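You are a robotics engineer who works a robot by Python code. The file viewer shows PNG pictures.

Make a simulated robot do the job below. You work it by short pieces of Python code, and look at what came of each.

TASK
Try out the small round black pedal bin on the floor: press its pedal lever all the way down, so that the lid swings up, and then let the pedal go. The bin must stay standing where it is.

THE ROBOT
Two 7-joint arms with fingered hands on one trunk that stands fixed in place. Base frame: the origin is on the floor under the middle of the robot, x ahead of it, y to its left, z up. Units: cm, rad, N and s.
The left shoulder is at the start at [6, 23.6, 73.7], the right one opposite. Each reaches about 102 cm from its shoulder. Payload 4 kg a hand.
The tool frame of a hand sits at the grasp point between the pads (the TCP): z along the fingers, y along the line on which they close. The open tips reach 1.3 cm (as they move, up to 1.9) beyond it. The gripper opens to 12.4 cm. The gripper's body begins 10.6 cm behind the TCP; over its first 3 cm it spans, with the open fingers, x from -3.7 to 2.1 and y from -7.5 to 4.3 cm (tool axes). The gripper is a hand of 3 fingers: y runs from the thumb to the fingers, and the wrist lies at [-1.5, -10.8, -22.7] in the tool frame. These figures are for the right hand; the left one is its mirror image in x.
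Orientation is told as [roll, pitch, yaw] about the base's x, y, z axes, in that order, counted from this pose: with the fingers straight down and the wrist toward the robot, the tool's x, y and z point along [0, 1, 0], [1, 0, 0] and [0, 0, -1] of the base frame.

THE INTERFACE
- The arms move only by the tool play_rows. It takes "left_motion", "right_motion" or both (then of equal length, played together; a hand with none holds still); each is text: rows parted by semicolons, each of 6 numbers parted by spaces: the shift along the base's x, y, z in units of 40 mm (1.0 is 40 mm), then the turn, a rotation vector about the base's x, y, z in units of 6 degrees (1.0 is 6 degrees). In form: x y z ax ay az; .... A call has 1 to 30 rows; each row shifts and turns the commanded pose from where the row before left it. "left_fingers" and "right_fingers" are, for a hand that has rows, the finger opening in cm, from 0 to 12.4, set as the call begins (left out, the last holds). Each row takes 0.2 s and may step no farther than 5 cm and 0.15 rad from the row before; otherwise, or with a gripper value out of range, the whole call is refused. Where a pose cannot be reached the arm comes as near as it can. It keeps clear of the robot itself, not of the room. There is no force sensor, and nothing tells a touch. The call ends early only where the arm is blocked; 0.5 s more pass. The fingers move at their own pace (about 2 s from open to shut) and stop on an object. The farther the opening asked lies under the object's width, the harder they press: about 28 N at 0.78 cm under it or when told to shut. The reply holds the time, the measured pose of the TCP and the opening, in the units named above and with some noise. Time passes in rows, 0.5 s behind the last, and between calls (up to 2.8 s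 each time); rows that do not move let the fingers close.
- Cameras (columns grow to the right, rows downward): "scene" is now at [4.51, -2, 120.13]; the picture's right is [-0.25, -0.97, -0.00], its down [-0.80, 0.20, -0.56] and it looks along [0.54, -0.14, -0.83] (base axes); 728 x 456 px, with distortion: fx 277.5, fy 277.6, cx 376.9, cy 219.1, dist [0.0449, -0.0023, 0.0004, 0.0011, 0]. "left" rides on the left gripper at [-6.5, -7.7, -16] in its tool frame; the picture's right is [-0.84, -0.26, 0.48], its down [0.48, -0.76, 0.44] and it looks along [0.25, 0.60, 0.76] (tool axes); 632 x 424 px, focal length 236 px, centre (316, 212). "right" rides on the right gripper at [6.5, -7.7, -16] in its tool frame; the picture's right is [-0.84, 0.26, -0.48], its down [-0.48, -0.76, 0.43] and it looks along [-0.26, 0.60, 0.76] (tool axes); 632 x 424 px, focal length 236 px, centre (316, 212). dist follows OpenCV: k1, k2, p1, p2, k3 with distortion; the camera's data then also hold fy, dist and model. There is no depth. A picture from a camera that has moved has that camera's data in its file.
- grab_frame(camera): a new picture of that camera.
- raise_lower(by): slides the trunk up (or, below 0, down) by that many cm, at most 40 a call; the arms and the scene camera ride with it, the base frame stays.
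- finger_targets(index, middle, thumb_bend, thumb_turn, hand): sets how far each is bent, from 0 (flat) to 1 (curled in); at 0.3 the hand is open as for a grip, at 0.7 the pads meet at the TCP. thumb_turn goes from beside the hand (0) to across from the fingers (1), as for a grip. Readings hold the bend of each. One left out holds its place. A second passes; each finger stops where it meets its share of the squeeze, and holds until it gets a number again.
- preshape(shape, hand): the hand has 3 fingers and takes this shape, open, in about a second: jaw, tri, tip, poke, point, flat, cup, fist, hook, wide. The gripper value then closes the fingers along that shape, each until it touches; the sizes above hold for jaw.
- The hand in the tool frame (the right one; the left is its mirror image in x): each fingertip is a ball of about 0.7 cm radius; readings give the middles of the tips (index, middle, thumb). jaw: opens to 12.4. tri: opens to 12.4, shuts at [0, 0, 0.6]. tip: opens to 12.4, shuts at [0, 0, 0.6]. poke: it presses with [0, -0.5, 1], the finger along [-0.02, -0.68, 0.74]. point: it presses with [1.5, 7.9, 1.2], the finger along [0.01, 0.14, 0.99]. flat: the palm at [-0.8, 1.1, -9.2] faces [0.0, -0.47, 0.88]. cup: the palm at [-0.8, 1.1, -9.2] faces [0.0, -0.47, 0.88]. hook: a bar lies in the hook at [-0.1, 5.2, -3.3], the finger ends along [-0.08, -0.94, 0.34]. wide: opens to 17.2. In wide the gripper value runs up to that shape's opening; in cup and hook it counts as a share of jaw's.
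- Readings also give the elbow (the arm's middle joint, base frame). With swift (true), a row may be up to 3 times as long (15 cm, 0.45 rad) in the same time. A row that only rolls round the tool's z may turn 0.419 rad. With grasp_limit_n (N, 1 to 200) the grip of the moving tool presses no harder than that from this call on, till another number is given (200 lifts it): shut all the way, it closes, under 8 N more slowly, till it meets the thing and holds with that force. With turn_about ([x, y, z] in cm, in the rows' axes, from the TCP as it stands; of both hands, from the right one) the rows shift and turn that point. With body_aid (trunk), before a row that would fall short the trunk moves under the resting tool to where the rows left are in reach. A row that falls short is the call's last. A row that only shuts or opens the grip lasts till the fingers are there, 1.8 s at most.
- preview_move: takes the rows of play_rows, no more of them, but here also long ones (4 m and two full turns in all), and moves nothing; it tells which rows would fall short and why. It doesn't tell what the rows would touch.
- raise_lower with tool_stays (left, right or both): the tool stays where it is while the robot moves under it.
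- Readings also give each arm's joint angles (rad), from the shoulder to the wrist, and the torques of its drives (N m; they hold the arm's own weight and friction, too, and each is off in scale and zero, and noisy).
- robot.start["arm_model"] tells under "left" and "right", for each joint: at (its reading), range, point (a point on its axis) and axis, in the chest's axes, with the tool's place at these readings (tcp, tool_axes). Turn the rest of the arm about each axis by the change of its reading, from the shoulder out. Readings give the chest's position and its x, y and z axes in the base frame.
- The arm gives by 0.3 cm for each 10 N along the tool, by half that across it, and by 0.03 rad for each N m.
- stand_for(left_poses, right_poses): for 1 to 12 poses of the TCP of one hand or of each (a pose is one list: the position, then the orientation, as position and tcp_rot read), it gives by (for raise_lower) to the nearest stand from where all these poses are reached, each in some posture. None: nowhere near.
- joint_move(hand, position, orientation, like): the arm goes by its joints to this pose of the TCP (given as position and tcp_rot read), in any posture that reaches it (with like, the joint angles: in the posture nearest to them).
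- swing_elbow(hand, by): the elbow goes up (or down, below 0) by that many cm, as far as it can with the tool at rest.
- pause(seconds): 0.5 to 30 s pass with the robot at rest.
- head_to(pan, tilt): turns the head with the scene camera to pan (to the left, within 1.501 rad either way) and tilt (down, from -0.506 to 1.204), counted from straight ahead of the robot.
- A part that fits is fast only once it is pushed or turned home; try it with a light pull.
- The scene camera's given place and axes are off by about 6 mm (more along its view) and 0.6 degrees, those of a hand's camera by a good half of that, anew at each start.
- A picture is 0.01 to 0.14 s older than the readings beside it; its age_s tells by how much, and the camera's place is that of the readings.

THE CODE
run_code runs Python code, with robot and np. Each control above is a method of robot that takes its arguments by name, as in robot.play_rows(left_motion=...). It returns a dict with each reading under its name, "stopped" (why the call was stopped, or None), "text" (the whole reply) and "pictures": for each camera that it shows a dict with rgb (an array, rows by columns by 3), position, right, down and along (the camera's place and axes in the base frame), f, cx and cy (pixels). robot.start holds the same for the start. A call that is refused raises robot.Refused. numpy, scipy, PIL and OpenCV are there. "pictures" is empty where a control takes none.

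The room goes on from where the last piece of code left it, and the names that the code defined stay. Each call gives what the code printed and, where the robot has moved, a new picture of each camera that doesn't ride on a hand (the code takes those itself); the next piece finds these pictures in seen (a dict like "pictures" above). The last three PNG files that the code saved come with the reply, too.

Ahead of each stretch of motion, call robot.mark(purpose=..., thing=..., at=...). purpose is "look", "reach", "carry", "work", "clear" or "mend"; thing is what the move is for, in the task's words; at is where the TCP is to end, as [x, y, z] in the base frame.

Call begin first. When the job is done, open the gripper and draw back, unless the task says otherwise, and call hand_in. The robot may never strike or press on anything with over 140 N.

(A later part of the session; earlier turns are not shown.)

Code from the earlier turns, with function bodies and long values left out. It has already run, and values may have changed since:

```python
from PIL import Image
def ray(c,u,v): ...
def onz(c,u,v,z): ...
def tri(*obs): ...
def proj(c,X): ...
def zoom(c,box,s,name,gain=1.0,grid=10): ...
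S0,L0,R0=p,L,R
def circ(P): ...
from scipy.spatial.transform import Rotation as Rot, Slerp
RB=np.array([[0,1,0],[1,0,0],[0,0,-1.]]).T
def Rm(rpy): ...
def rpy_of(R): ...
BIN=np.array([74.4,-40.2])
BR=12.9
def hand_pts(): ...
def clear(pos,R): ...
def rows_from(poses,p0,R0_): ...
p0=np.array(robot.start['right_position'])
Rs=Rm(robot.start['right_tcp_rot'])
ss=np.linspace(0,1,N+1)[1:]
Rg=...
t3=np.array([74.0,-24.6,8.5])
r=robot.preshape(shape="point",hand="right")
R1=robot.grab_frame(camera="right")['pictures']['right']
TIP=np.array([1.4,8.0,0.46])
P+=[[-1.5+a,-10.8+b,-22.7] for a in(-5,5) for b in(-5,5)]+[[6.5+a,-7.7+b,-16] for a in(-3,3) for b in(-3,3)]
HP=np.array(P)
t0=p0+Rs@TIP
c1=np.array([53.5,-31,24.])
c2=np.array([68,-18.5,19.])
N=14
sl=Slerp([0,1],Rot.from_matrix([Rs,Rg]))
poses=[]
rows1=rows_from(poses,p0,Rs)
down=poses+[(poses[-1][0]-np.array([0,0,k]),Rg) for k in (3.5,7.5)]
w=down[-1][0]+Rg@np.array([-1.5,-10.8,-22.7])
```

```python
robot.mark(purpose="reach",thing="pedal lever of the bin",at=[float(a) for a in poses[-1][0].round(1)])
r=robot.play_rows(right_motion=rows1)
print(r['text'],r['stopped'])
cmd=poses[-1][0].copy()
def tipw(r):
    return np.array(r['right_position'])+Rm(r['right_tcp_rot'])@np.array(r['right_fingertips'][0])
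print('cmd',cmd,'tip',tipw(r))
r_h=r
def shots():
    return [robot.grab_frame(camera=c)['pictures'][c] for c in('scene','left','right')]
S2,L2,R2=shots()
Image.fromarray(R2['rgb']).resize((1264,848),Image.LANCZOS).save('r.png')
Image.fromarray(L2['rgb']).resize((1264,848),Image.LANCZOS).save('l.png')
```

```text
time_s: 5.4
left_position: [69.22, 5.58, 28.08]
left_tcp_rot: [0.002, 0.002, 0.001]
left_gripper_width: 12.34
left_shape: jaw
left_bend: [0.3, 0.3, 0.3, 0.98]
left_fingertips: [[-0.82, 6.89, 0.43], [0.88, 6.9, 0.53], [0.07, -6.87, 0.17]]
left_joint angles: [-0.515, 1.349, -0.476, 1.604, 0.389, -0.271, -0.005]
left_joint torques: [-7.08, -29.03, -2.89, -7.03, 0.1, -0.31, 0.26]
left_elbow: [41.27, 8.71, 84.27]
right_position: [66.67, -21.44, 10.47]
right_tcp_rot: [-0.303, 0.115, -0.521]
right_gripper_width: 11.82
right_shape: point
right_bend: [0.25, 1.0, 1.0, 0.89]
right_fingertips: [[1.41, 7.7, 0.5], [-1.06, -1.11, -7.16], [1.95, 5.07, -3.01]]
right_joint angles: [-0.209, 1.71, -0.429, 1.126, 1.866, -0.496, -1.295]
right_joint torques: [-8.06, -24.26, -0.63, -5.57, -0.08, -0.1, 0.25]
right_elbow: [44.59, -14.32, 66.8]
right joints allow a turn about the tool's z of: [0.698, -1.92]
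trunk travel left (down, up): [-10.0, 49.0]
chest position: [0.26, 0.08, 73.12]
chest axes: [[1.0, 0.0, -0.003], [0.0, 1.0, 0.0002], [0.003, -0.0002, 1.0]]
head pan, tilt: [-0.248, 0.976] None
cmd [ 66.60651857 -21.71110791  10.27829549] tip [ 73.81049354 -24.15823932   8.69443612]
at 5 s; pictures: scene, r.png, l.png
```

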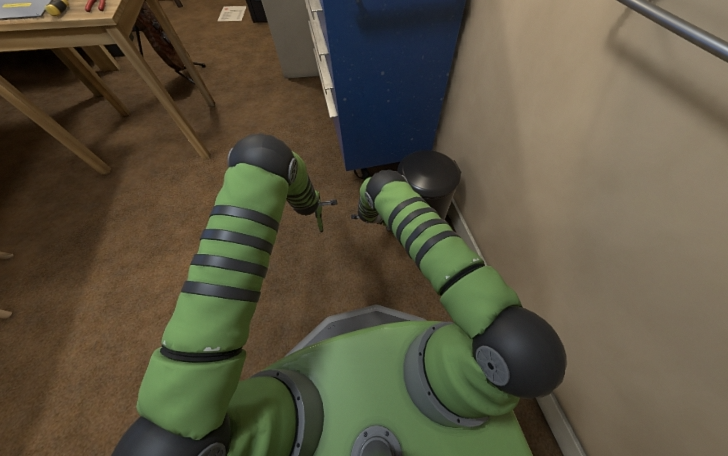

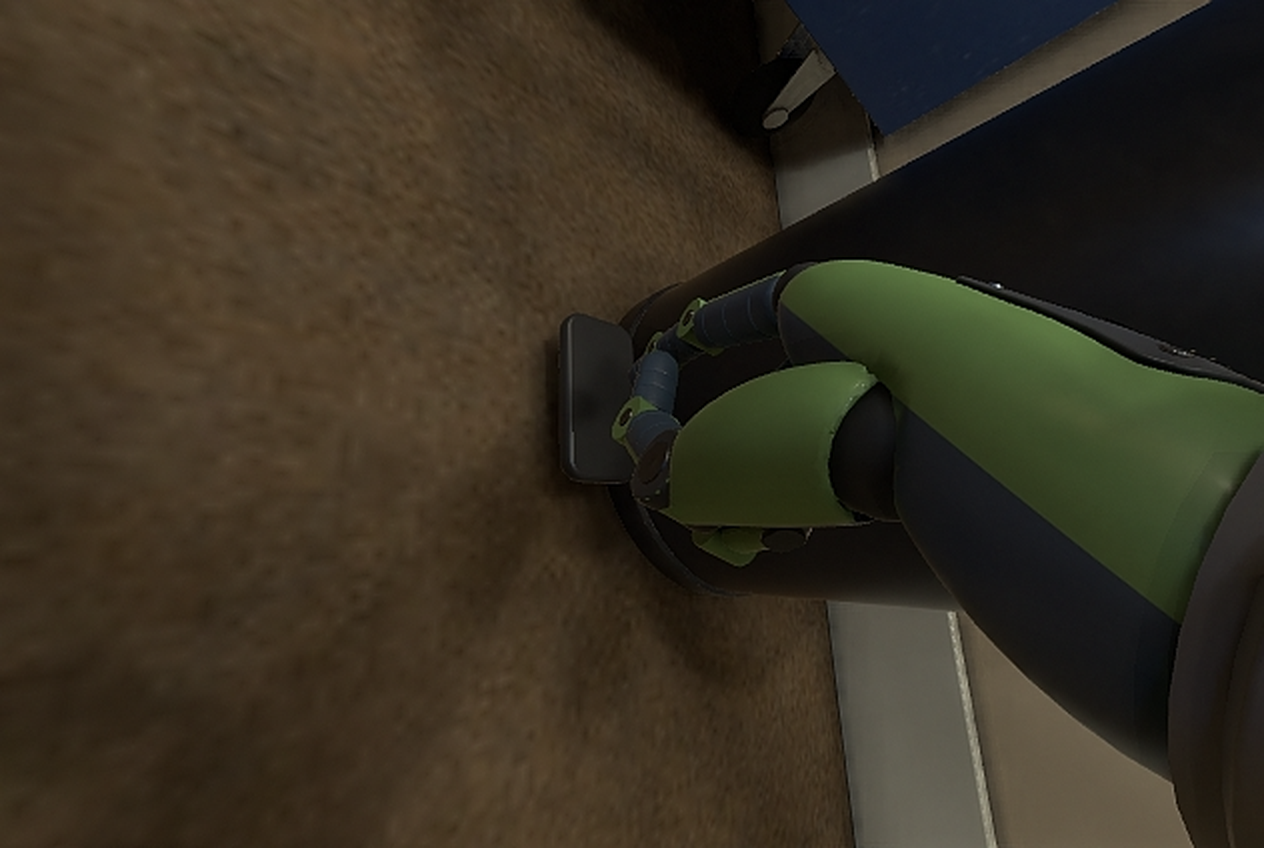

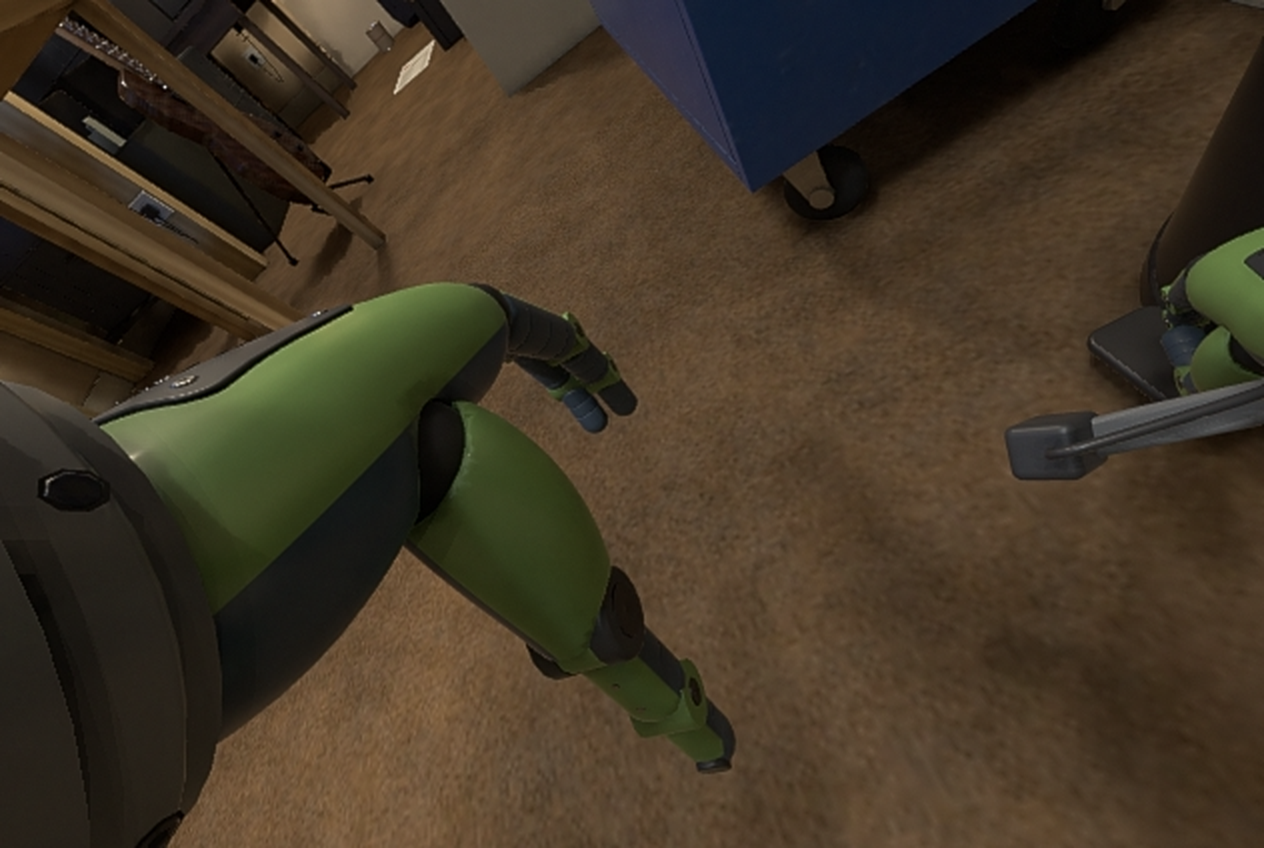

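```python
print({k:v for k,v in R2.items() if k!='rgb'})
C=np.array([[78.47,-22.83,4.85],[69.48,-22.92,4.8],[69.3,-27.4,4.8],[78.5,-27.3,4.8],[74,-24.8,4.8]])
print(proj(R2,C).round(1), proj(R2,tipw(r)))
zoom(R2,(260,140,370,260),8,'r.png',2.5)
zoom(L2,(532,120,632,220),9,'l.png',2)
```

```text
{'position': array([66.61, -8.82, 24.69]), 'right': array([-0.0354, -0.7348,  0.6773]), 'down': array([-0.9757, -0.1212, -0.1825]), 'along': array([ 0.2162, -0.6673, -0.7128]), 'f': 235.6, 'cx': 316.0, 'cy': 212.0, 'age_s': 0.042}
[[283.8 155.5]
 [284.7 236.7]
 [316.7 240.3]
 [313.5 165.6]
 [298.3 197.4]] [[317.84718127 189.17160444]]
at 5 s; pictures: r.png, l.png
```

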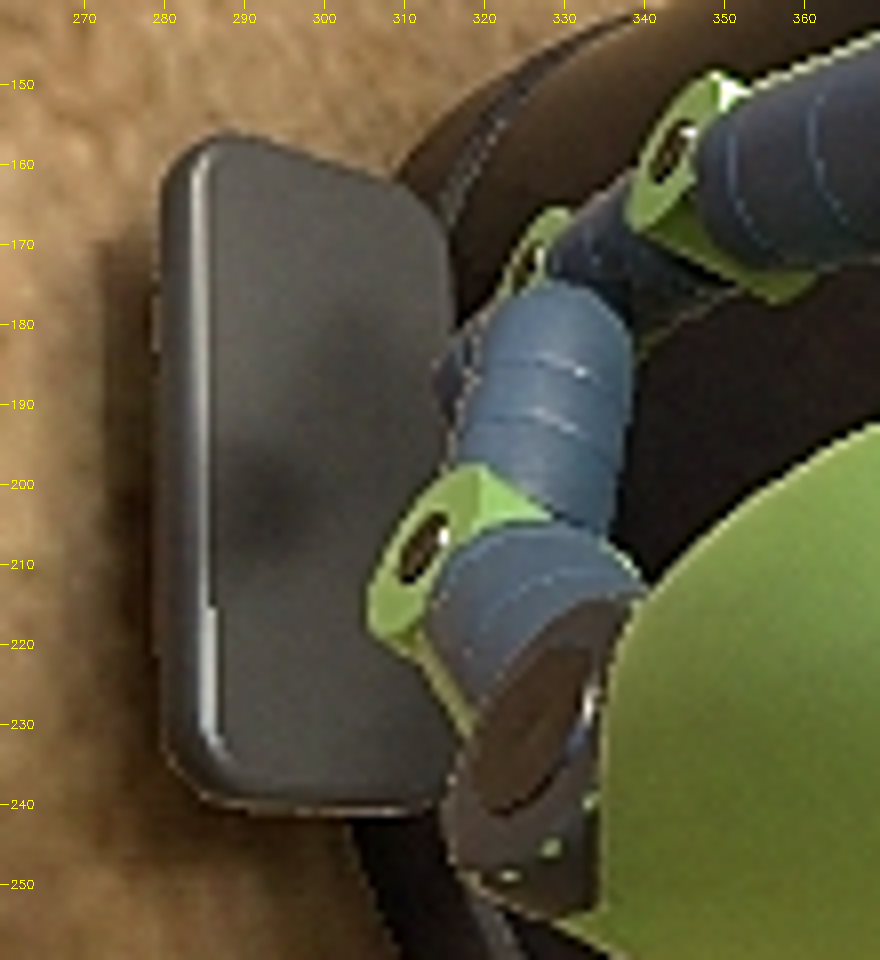

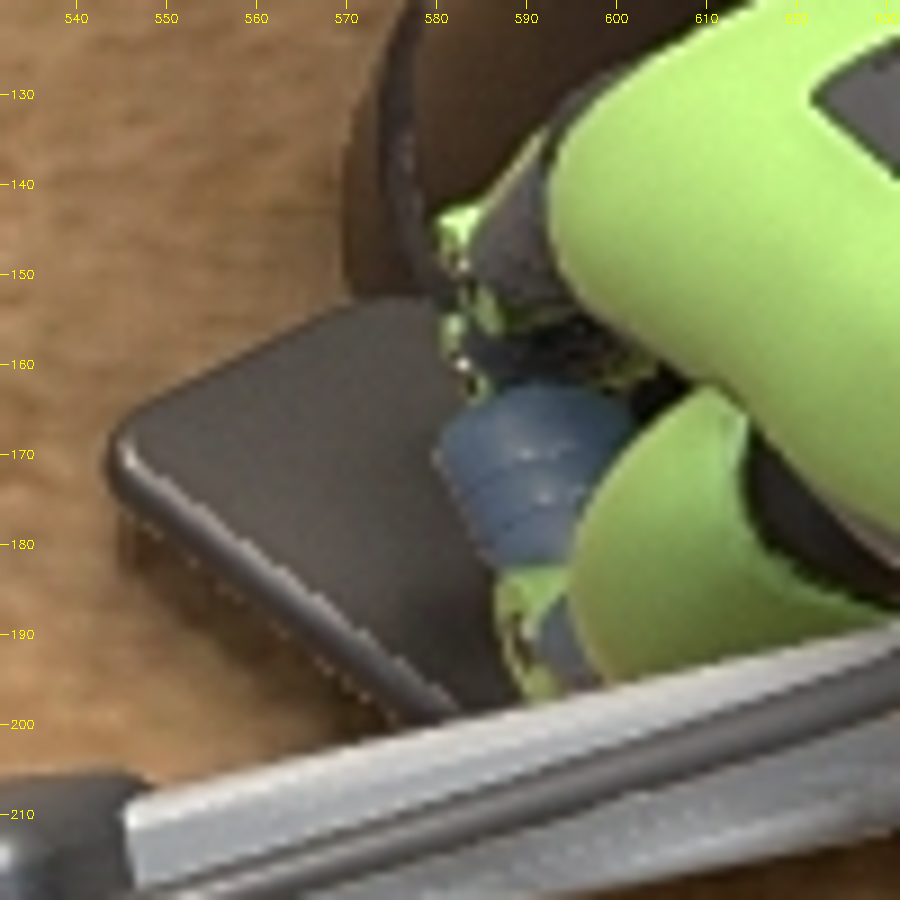

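```python
def line(d,w):
    w=np.array(w,float);w/=w.sum()
    return '; '.join('%.4f %.4f %.4f 0 0 0'%tuple(np.array(d)*k/4) for k in w)
def rep(r):
    print('stopped',r['stopped'],'t',r['time_s'])
    print('pos',r['right_position'],'cmd',cmd.round(2),'dev',(np.array(r['right_position'])-cmd).round(2),'rot',r['right_tcp_rot'])
    print('tip',tipw(r).round(2),r['right_fingertips'][0],r['right_bend'])
    print('q',r['right_joint angles'],'tau',r['right_joint torques'],'chest',r['chest position'])
robot.mark(purpose="work",thing="pedal lever of the bin",at=[float(a) for a in (cmd+[0.1,-0.6,-5.2]).round(1)])
rows=line([0.1,-0.6,-2.7],[1,1.2,0.9])+'; '+line([0,0,-2.5],[1]*5)
r=robot.play_rows(right_motion=rows)
cmd=cmd+[0.1,-0.6,-5.2]
rep(r);r3=r
S3,L3,R3=shots()
zoom(S3,(340,100,500,260),6,'a.png',1.8,20)
zoom(R3,(240,110,400,310),5,'r.png',2.5,20)
zoom(L3,(512,110,632,250),7,'l.png',2)
```

```text
stopped None t 7.6
pos [67.17, -22.1, 5.7] cmd [ 66.71 -22.31   5.08] dev [0.46 0.21 0.62] rot [-0.297, 0.077, -0.523]
tip [ 74.48 -24.91   4.26] [1.41, 7.83, 0.45] [0.24, 1.0, 1.0, 0.89]
q [-0.141, 1.845, -0.433, 0.942, 1.841, -0.522, -1.285] tau [-5.22, -18.03, 1.88, -5.16, 0.24, 1.13, 0.11] chest [0.17, -0.04, 73.0]
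at 8 s; pictures: scene, a.png, r.png, l.png
```

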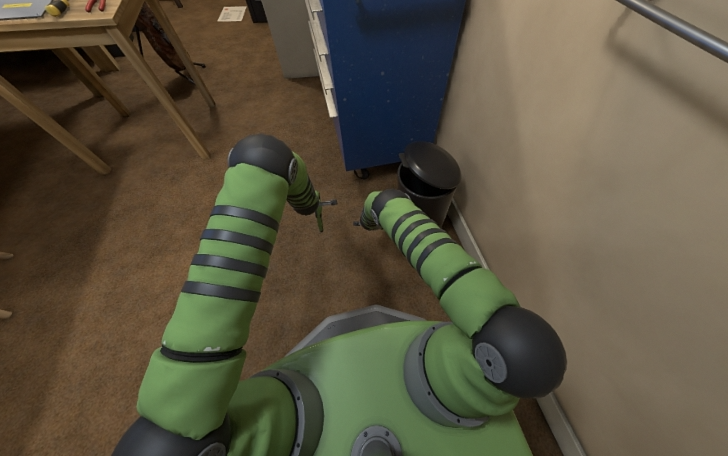

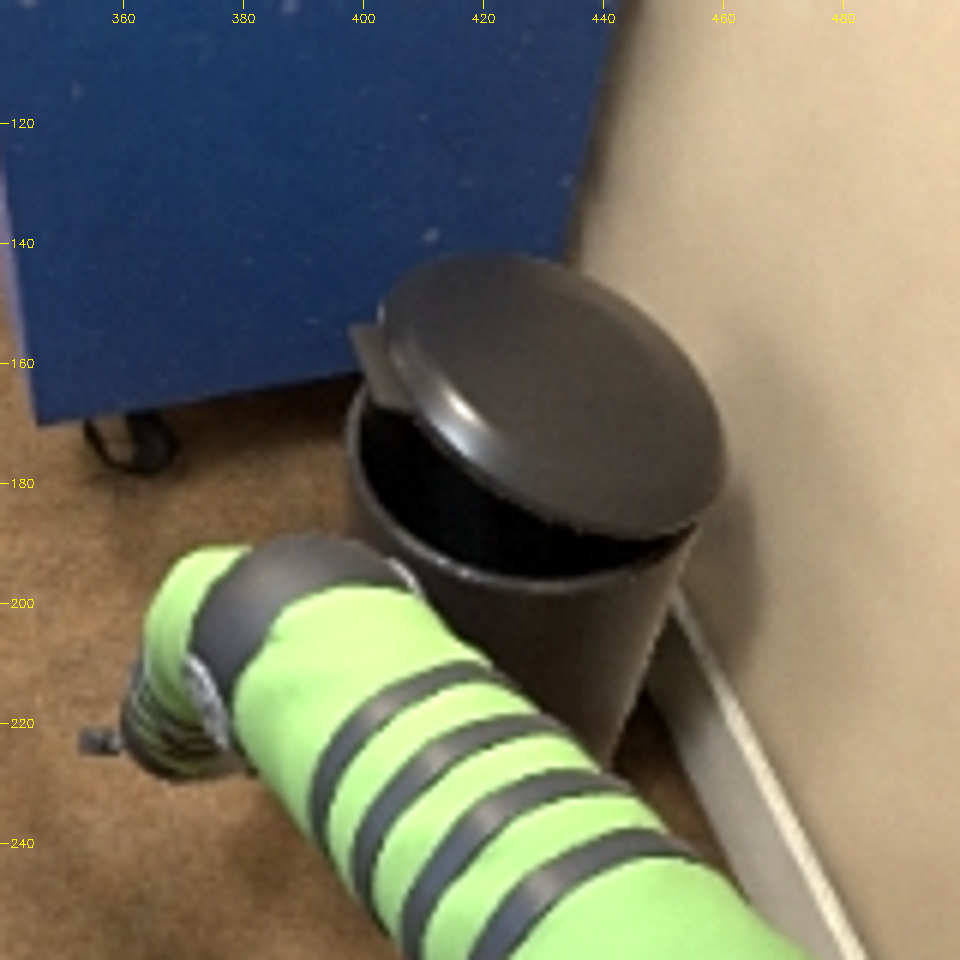

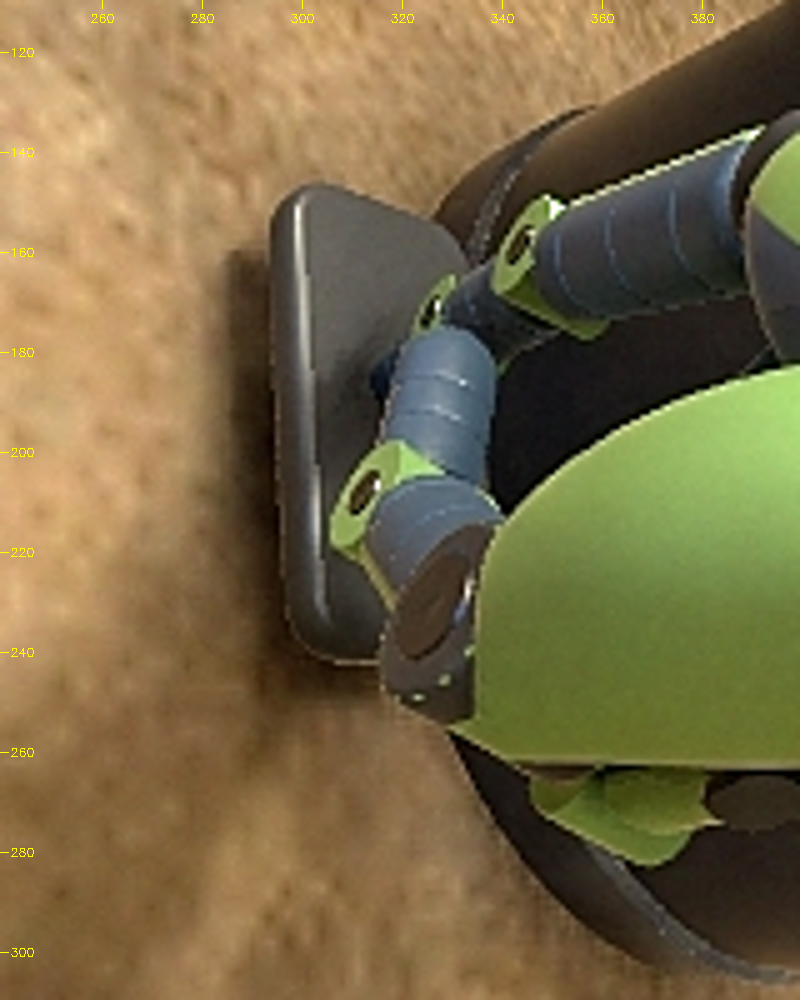

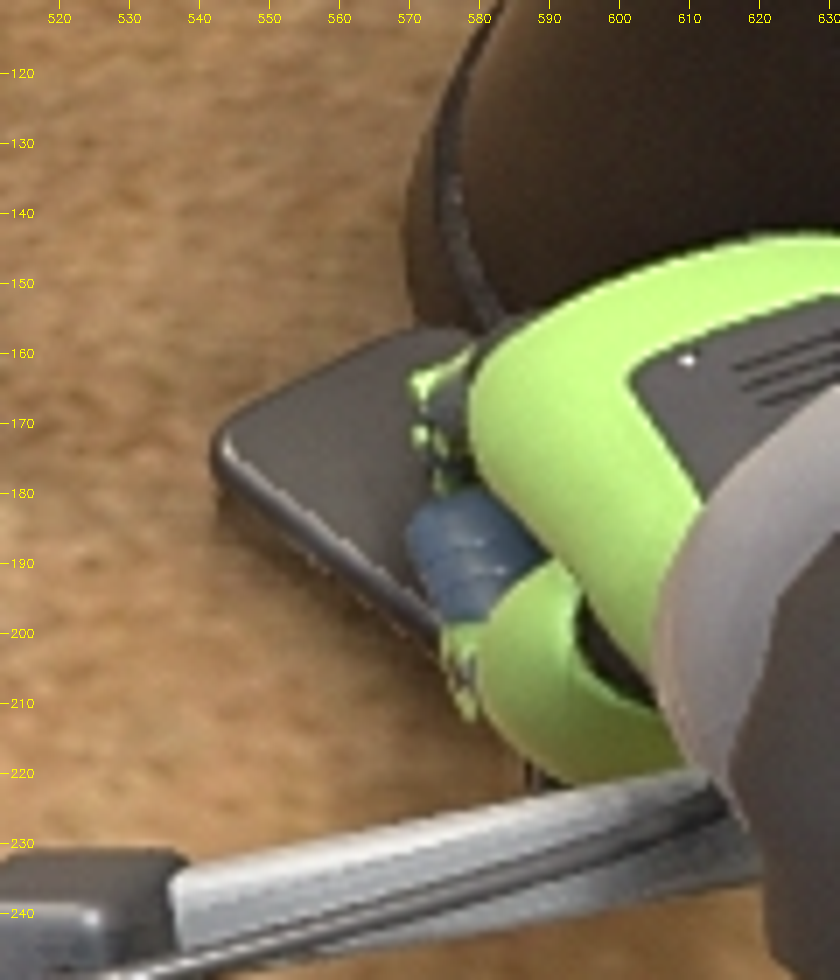

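```python
def onx(c,u,v,x):
    o,d=ray(c,u,v);return o+d*(x-o[0])/d[0]
A0=onz(S0,391.3,173.5,35);B0=onz(S0,396,185.7,35);H=onz(S0,454,161.5,35)
def lidang(c,uv,ref):
    X=onx(c,*uv,ref[0]);d=X-H
    return X.round(1),round(np.degrees(np.arctan2(d[2],d[1])),1),round(np.hypot(d[1],d[2]),1)
print(A0,B0,H)
print(lidang(S3,(397.8,153.5),A0),lidang(S3,(403,167),B0))
print('pedal FO before',tri((L2,542,168.5),(R2,284,154.5)),'now',tri((L3,540.3,172.8),(R3,299,143.5)))
print('pedal FI before',tri((L2,576,150.5),(R2,315,164.5)),'now',tri((L3,573.5,154.3),(R3,332,157)))
for a in (60,70,80,90):
    print(a,proj(S3,[A0[0],H[1]+27.7*np.cos(np.radians(a)),H[2]+27.7*np.sin(np.radians(a))]))
AM=robot.start['arm_model']['right']
def jac(r):
    q=np.array(r['right_joint angles'])-np.array(AM['at'])
    Rr=np.eye(3);tt=np.zeros(3);pts=[];axs=[]
    for i in range(7):
        a=Rr@np.array(AM['axis'][i]);pt=Rr@np.array(AM['point'][i])+tt
        pts.append(pt);axs.append(a)
        Q=Rot.from_rotvec(a*q[i]).as_matrix();Rr=Q@Rr;tt=Q@(tt-pt)+pt
    tcp=Rr@np.array(AM['tcp'])+tt;T=Rr@np.array(AM['tool_axes']).T
    tip=tcp+T@np.array(r['right_fingertips'][0])
    return np.array([np.cross(a,tip-pt)/100 for a,pt in zip(axs,pts)]),tip+np.array(r['chest position'])
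def force(r,r0):
    J,tip=jac(r);dt=np.array(r['right_joint torques'])-np.array(r0['right_joint torques'])
    w=np.array([1,1,1,1,4,4,4.])
    return np.linalg.lstsq(J*w[:,None],dt*w,rcond=None)[0].round(1),J[:,2].round(2)
print(force(r3,r_h))
```

```text
[ 80.63798035 -27.40816397  35.        ] [ 73.7936382  -27.42602464  35.        ] [ 80.61616731 -55.16621848  35.        ]
(array([ 80.6, -29.5,  44.9]), np.float64(21.0), np.float64(27.5)) (array([ 73.8, -29.5,  44.4]), np.float64(20.0), np.float64(27.3))
pedal FO before (array([ 77.82378325, -22.04537748,   6.06813499]), [0.06, 0.06]) now (array([ 77.84226515, -22.16293799,   4.87485715]), [0.02, 0.02])
pedal FI before (array([ 78.17131395, -26.78475571,   5.64502499]), [0.03, 0.03]) now (array([ 78.29741523, -27.10893186,   4.37104392]), [0.07, 0.07])
60 [[433.2440697  116.58829738]]
70 [[446.41269235 109.29139424]]
80 [[460.15032348 103.78109392]]
90 [[473.74254525 100.3821369 ]]
(array([  3.3,  -0.5, -12.5]), array([-0.23, -0.64, -0.17, -0.28, -0.05, -0.11,  0.02]))
at 8 s; pictures: none, as the robot has not moved
```

```python
d=np.array([0,0,-1.8])
robot.mark(purpose="work",thing="pedal lever of the bin",at=[float(a) for a in (cmd+d).round(1)])
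r=robot.play_rows(right_motion=line(d,[1]*4))
cmd=cmd+d
rep(r);r4=r;print(force(r,r_h))
S4,L4,R4=shots()
zoom(S4,(360,80,510,240),6,'a.png',1.8,10)
zoom(R4,(240,110,400,310),5,'r.png',2.5,20)
zoom(L4,(512,110,632,250),7,'l.png',2)
```

```text
stopped None t 9.4
pos [67.07, -22.2, 3.71] cmd [ 66.71 -22.31   3.28] dev [0.36 0.11 0.43] rot [-0.3, 0.086, -0.524]
tip [ 74.66 -24.88   2.15] [1.67, 8.02, 0.4] [0.23, 1.0, 1.0, 0.89]
q [-0.096, 1.895, -0.403, 0.848, 1.855, -0.552, -1.346] tau [-7.41, -18.9, 2.53, -3.85, 0.39, 0.86, 0.13] chest [0.21, -0.05, 72.99]
(array([-1.8,  2.3, -5.6]), array([-0.24, -0.64, -0.15, -0.3 , -0.06, -0.1 ,  0.02]))
at 10 s; pictures: scene, a.png, r.png, l.png
```

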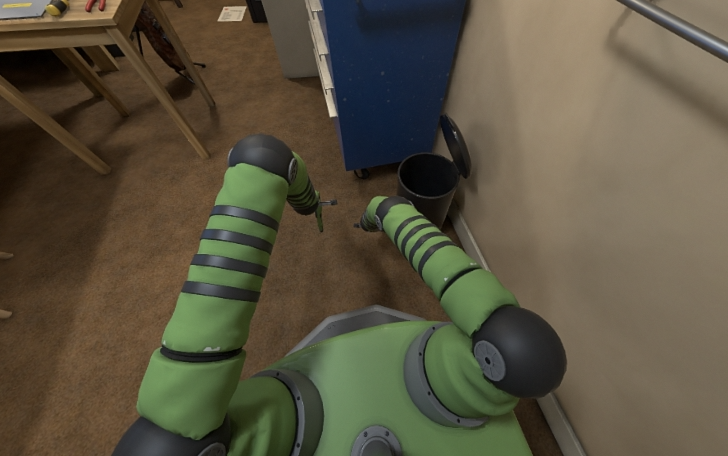

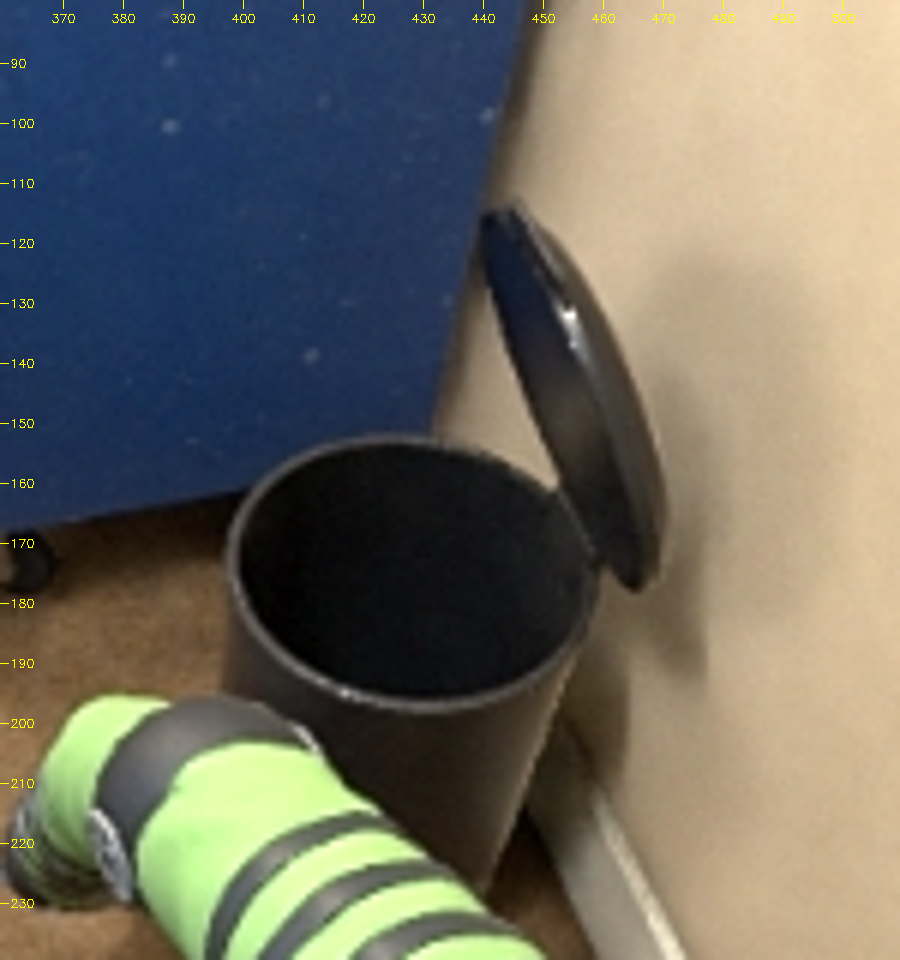

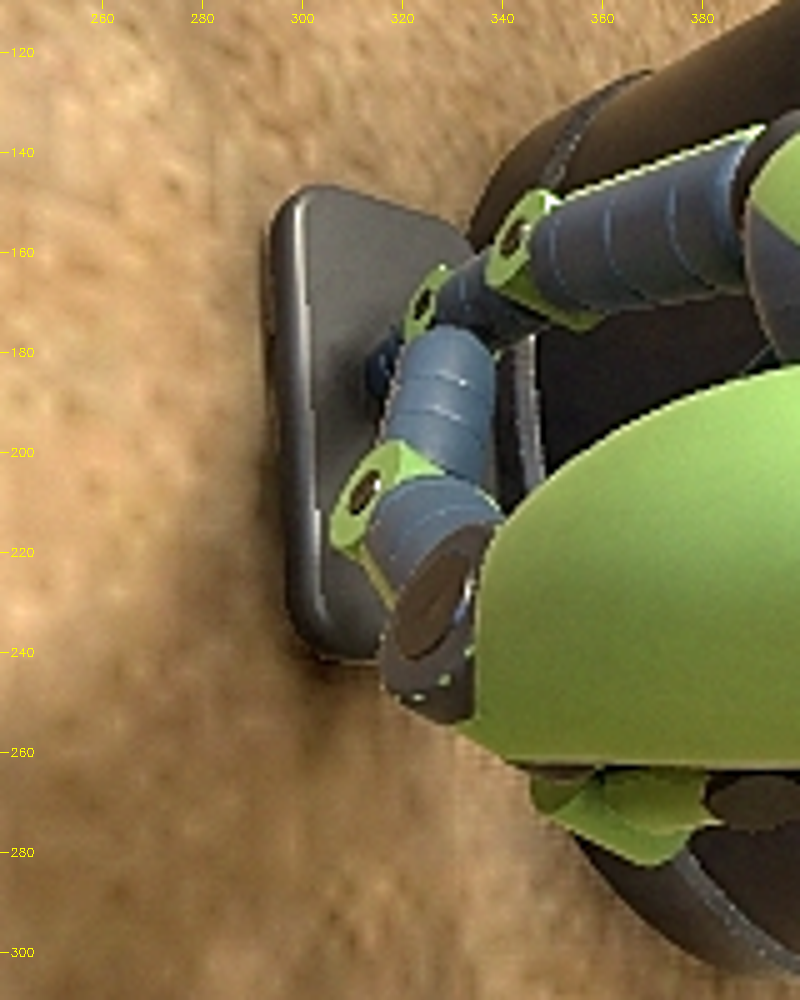

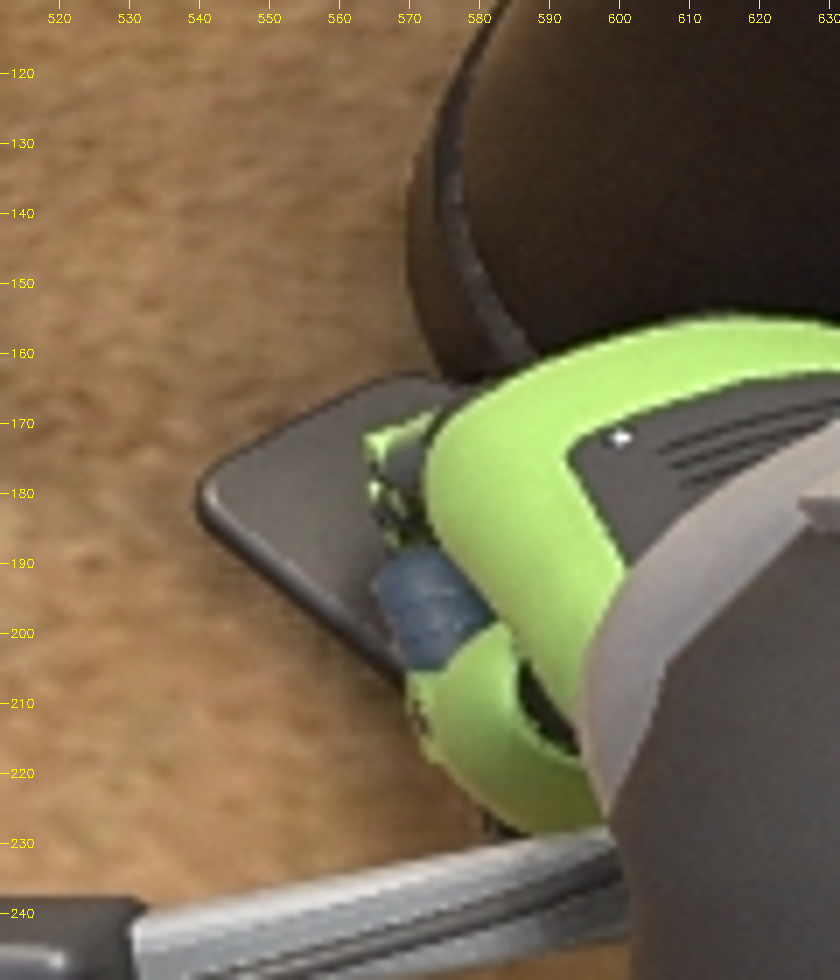

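```python
d=np.array([0,0,-0.9])
robot.mark(purpose="work",thing="pedal lever of the bin",at=[float(a) for a in (cmd+d).round(1)])
r=robot.play_rows(right_motion=line(d,[1]*3))
cmd=cmd+d
rep(r);r5=r;print(force(r,r_h))
S5,L5,R5=shots()
zoom(S5,(360,80,510,240),6,'a.png',1.8,10)
zoom(R5,(240,110,400,310),5,'r.png',2.5,20)
zoom(L5,(512,110,632,250),7,'l.png',2)
```

```text
stopped None t 10.8
pos [67.85, -22.22, 3.6] cmd [ 66.71 -22.31   2.38] dev [1.14 0.09 1.22] rot [-0.289, 0.053, -0.518]
tip [ 74.74 -24.87   2.2 ] [1.35, 7.36, 0.65] [0.27, 1.0, 1.0, 0.89]
q [-0.101, 1.918, -0.426, 0.822, 1.834, -0.548, -1.302] tau [-2.76, -11.1, 2.07, -0.44, 0.9, 1.89, -0.09] chest [0.12, -0.02, 73.03]
(array([  2.1,  -1.2, -22.1]), array([-0.24, -0.64, -0.15, -0.3 , -0.06, -0.1 ,  0.02]))
at 11 s; pictures: scene, a.png, r.png, l.png
```

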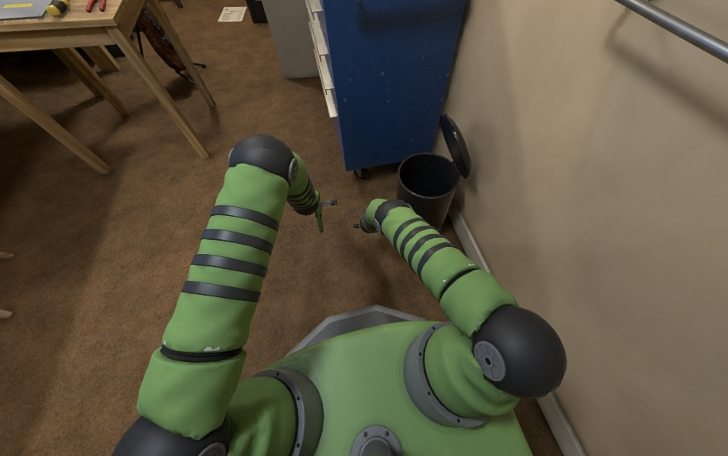

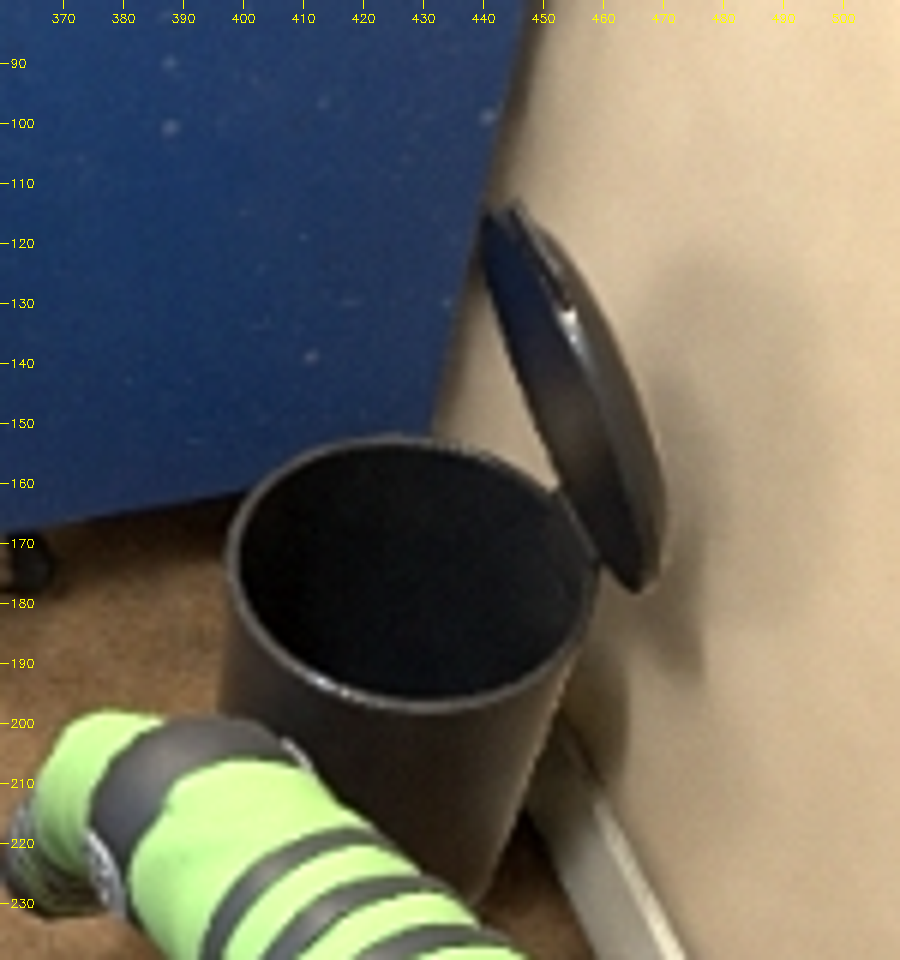

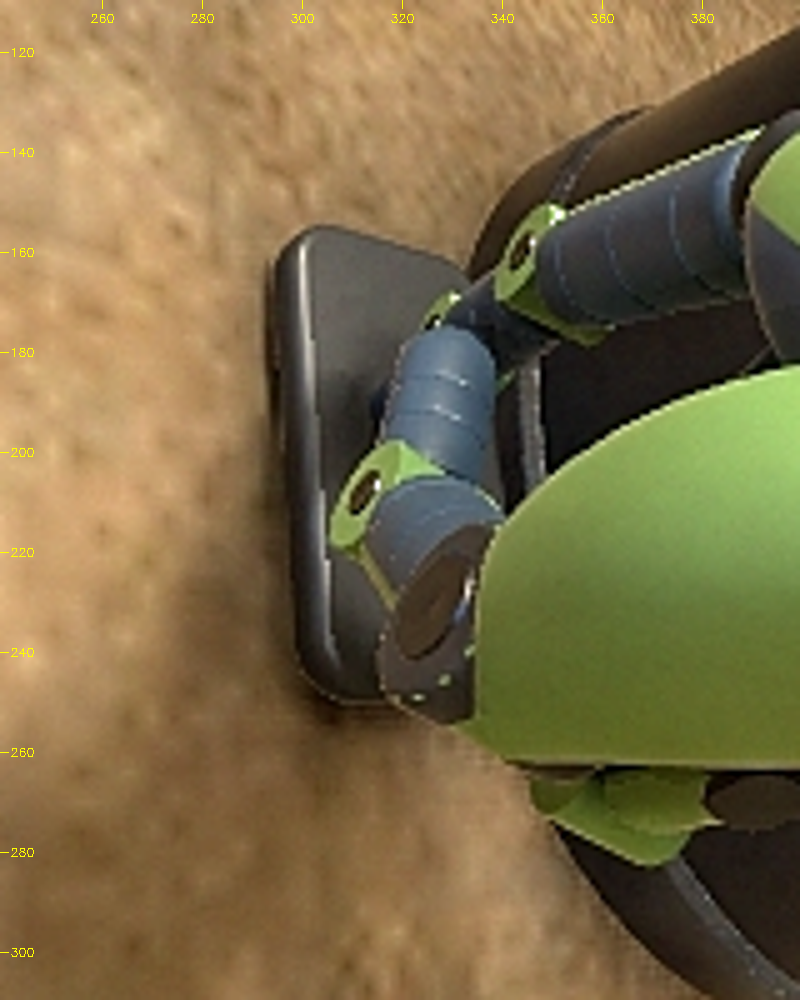

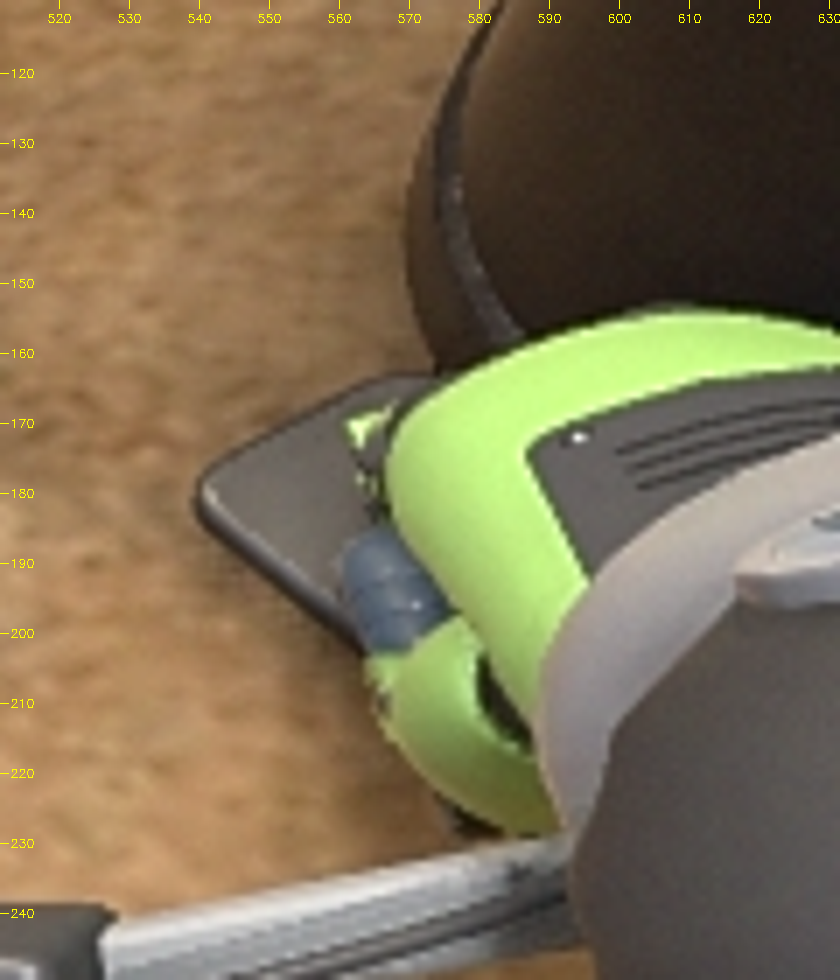

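```python
ps=[];z=0
for dz in (0.9,0.7,0.7,0.7,0.7,0.7,0.8,1.2):
    z+=dz;ps.append((cmd+[0,0,z],Rg))
Re=Rm([-0.12,0.03,-0.25]);pe=np.array([51,-20.5,22.])
a0=ps[-1][0];a1=a0+[0,0.8,5];a2=pe+[7,2,-3]
sl2=Slerp([0,1],Rot.from_matrix([Rg,Re]))
for u in (0.11,0.24,0.39,0.55,0.71,0.85,0.95,1):
    q=(1-u)**3*a0+3*(1-u)**2*u*a1+3*(1-u)*u*u*a2+u**3*pe
    ps.append((q,sl2(u*u).as_matrix()))
print([float(clear(*k)[0]) for k in ps])
rows=rows_from(ps,cmd,Rg)
pv=robot.preview_move(right_motion=rows)['text'];print(pv)
if 'every row is in reach' in pv and min(clear(*k)[0] for k in ps)>0.5:
    robot.mark(purpose="clear",thing="pedal lever of the bin",at=[float(a) for a in pe])
    r=robot.play_rows(right_motion=rows);cmd=pe.copy();rep(r)
    r=robot.preshape(shape="jaw",hand="right");print(r['right_shape'],r['right_gripper_width'],r['right_bend'])
    S6,L6,R6=shots()
    zoom(S6,(360,110,500,260),6,'a.png',1.8,10)
    Image.fromarray(R6['rgb']).resize((1264,848),Image.LANCZOS).save('r.png')
    zoom(L6,(532,130,632,230),9,'l.png',2)
```

```text
[0.8, 0.8, 0.8, 0.8, 0.8, 0.8, 0.8, 0.8, 1.2, 1.9, 3.1, 4.7, 6.7, 8.5, 9.8, 10.4]
every row is in reach
right fingertips at the last pose, as now bent (base frame): [[58.4, -21.0, 21.3], [50.1, -20.2, 29.4], [56.5, -19.3, 24.8]]
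stopped None t 15.5
pos [51.02, -20.2, 22.22] cmd [ 51.  -20.5  22. ] dev [0.02 0.3  0.22] rot [-0.124, 0.029, -0.249]
tip [ 58.88 -20.79  21.29] [1.44, 7.79, 0.53] [0.25, 1.0, 1.0, 0.89]
q [-0.284, 1.339, -0.346, 2.068, 0.499, -0.789, -0.07] tau [-6.76, -20.25, 1.31, -1.29, 0.45, -0.4, 0.14] chest [0.23, -0.02, 74.05]
jaw 11.44 [0.3, 0.37, 0.32, 0.98]
at 17 s; pictures: scene, a.png, r.png, l.png
```

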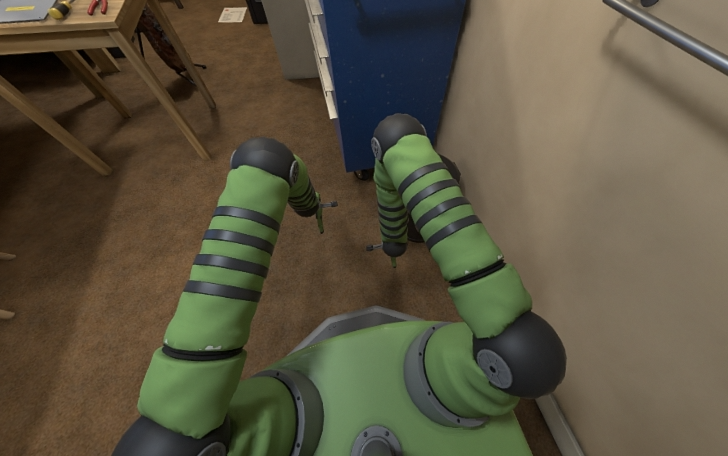

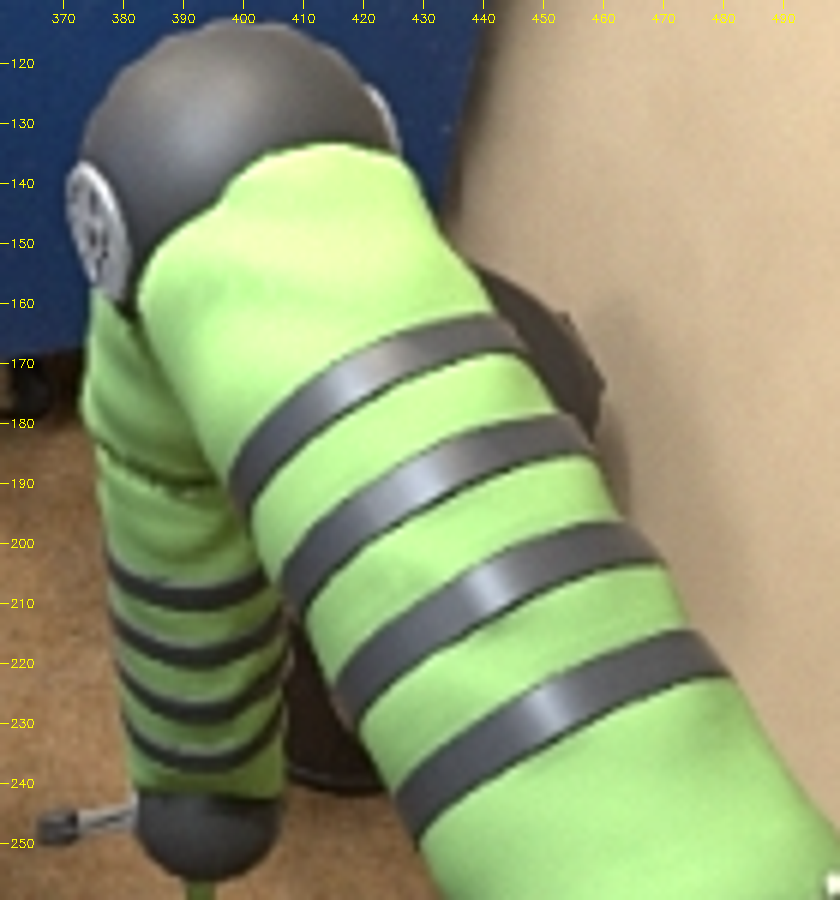

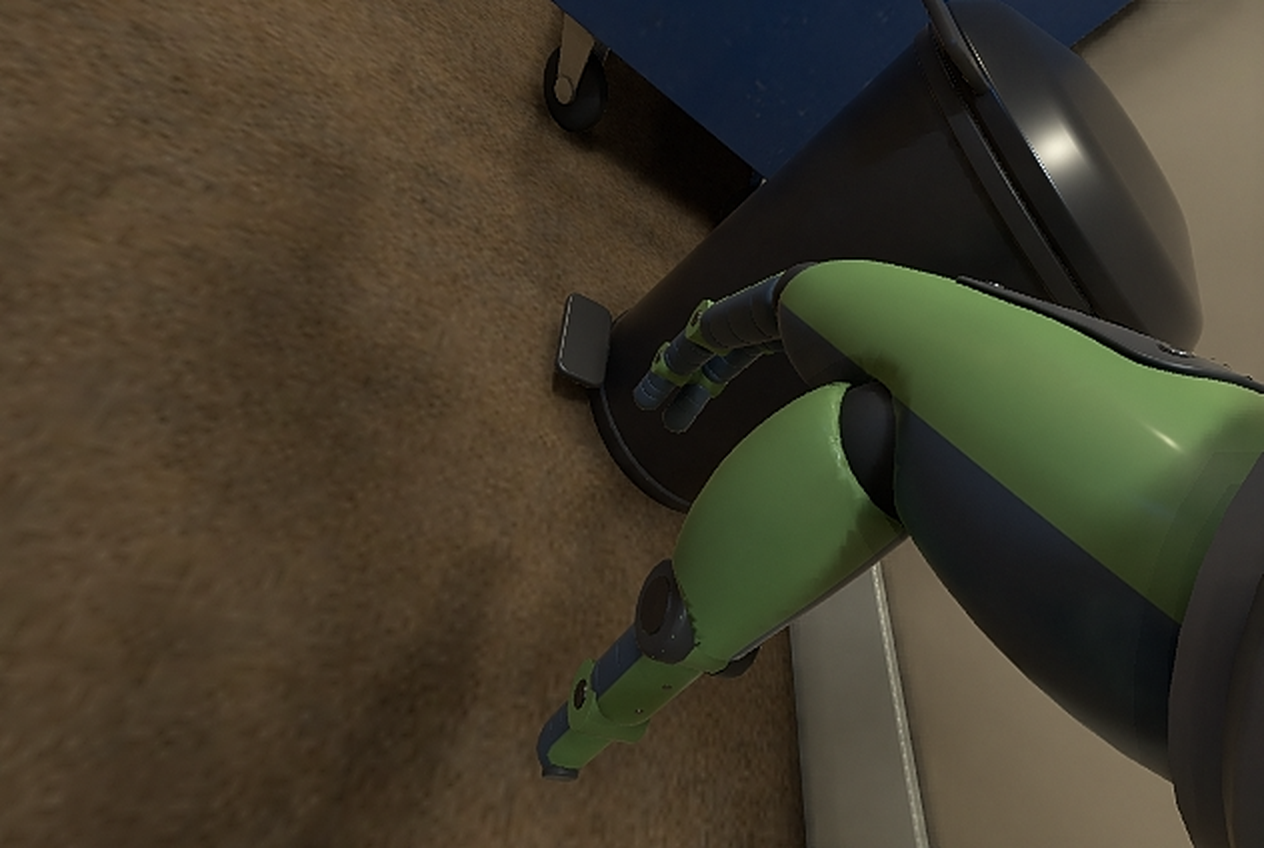

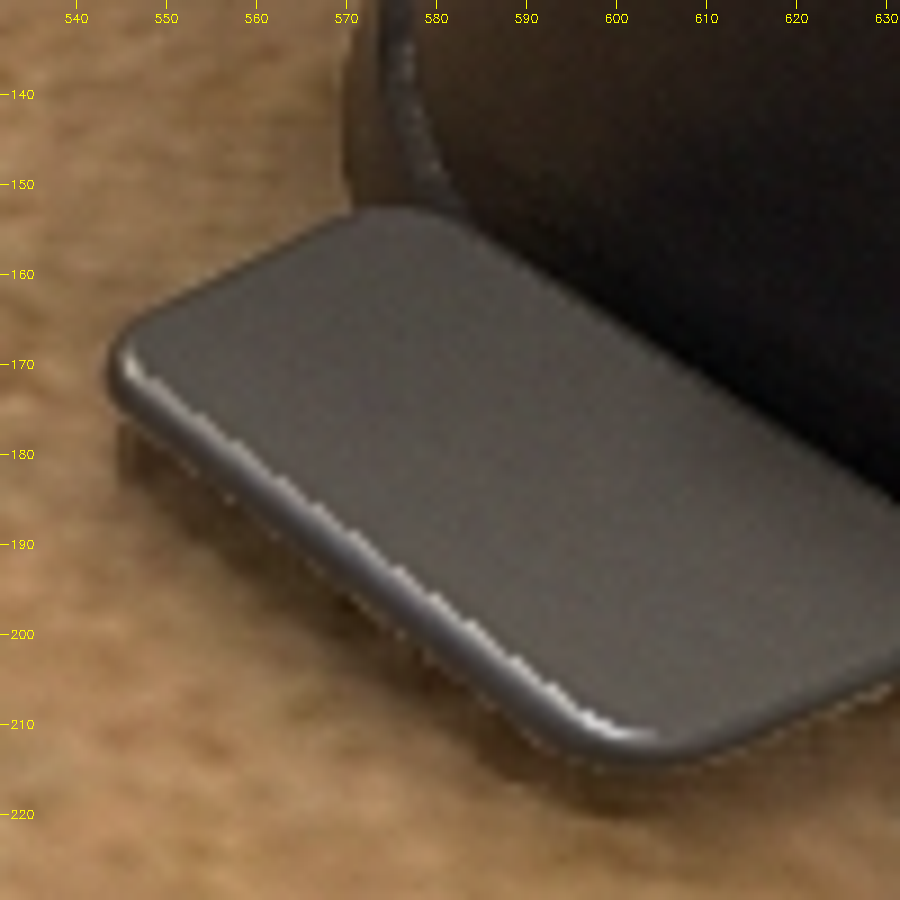

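Request:
hand_in()

```text
Handed in.
```

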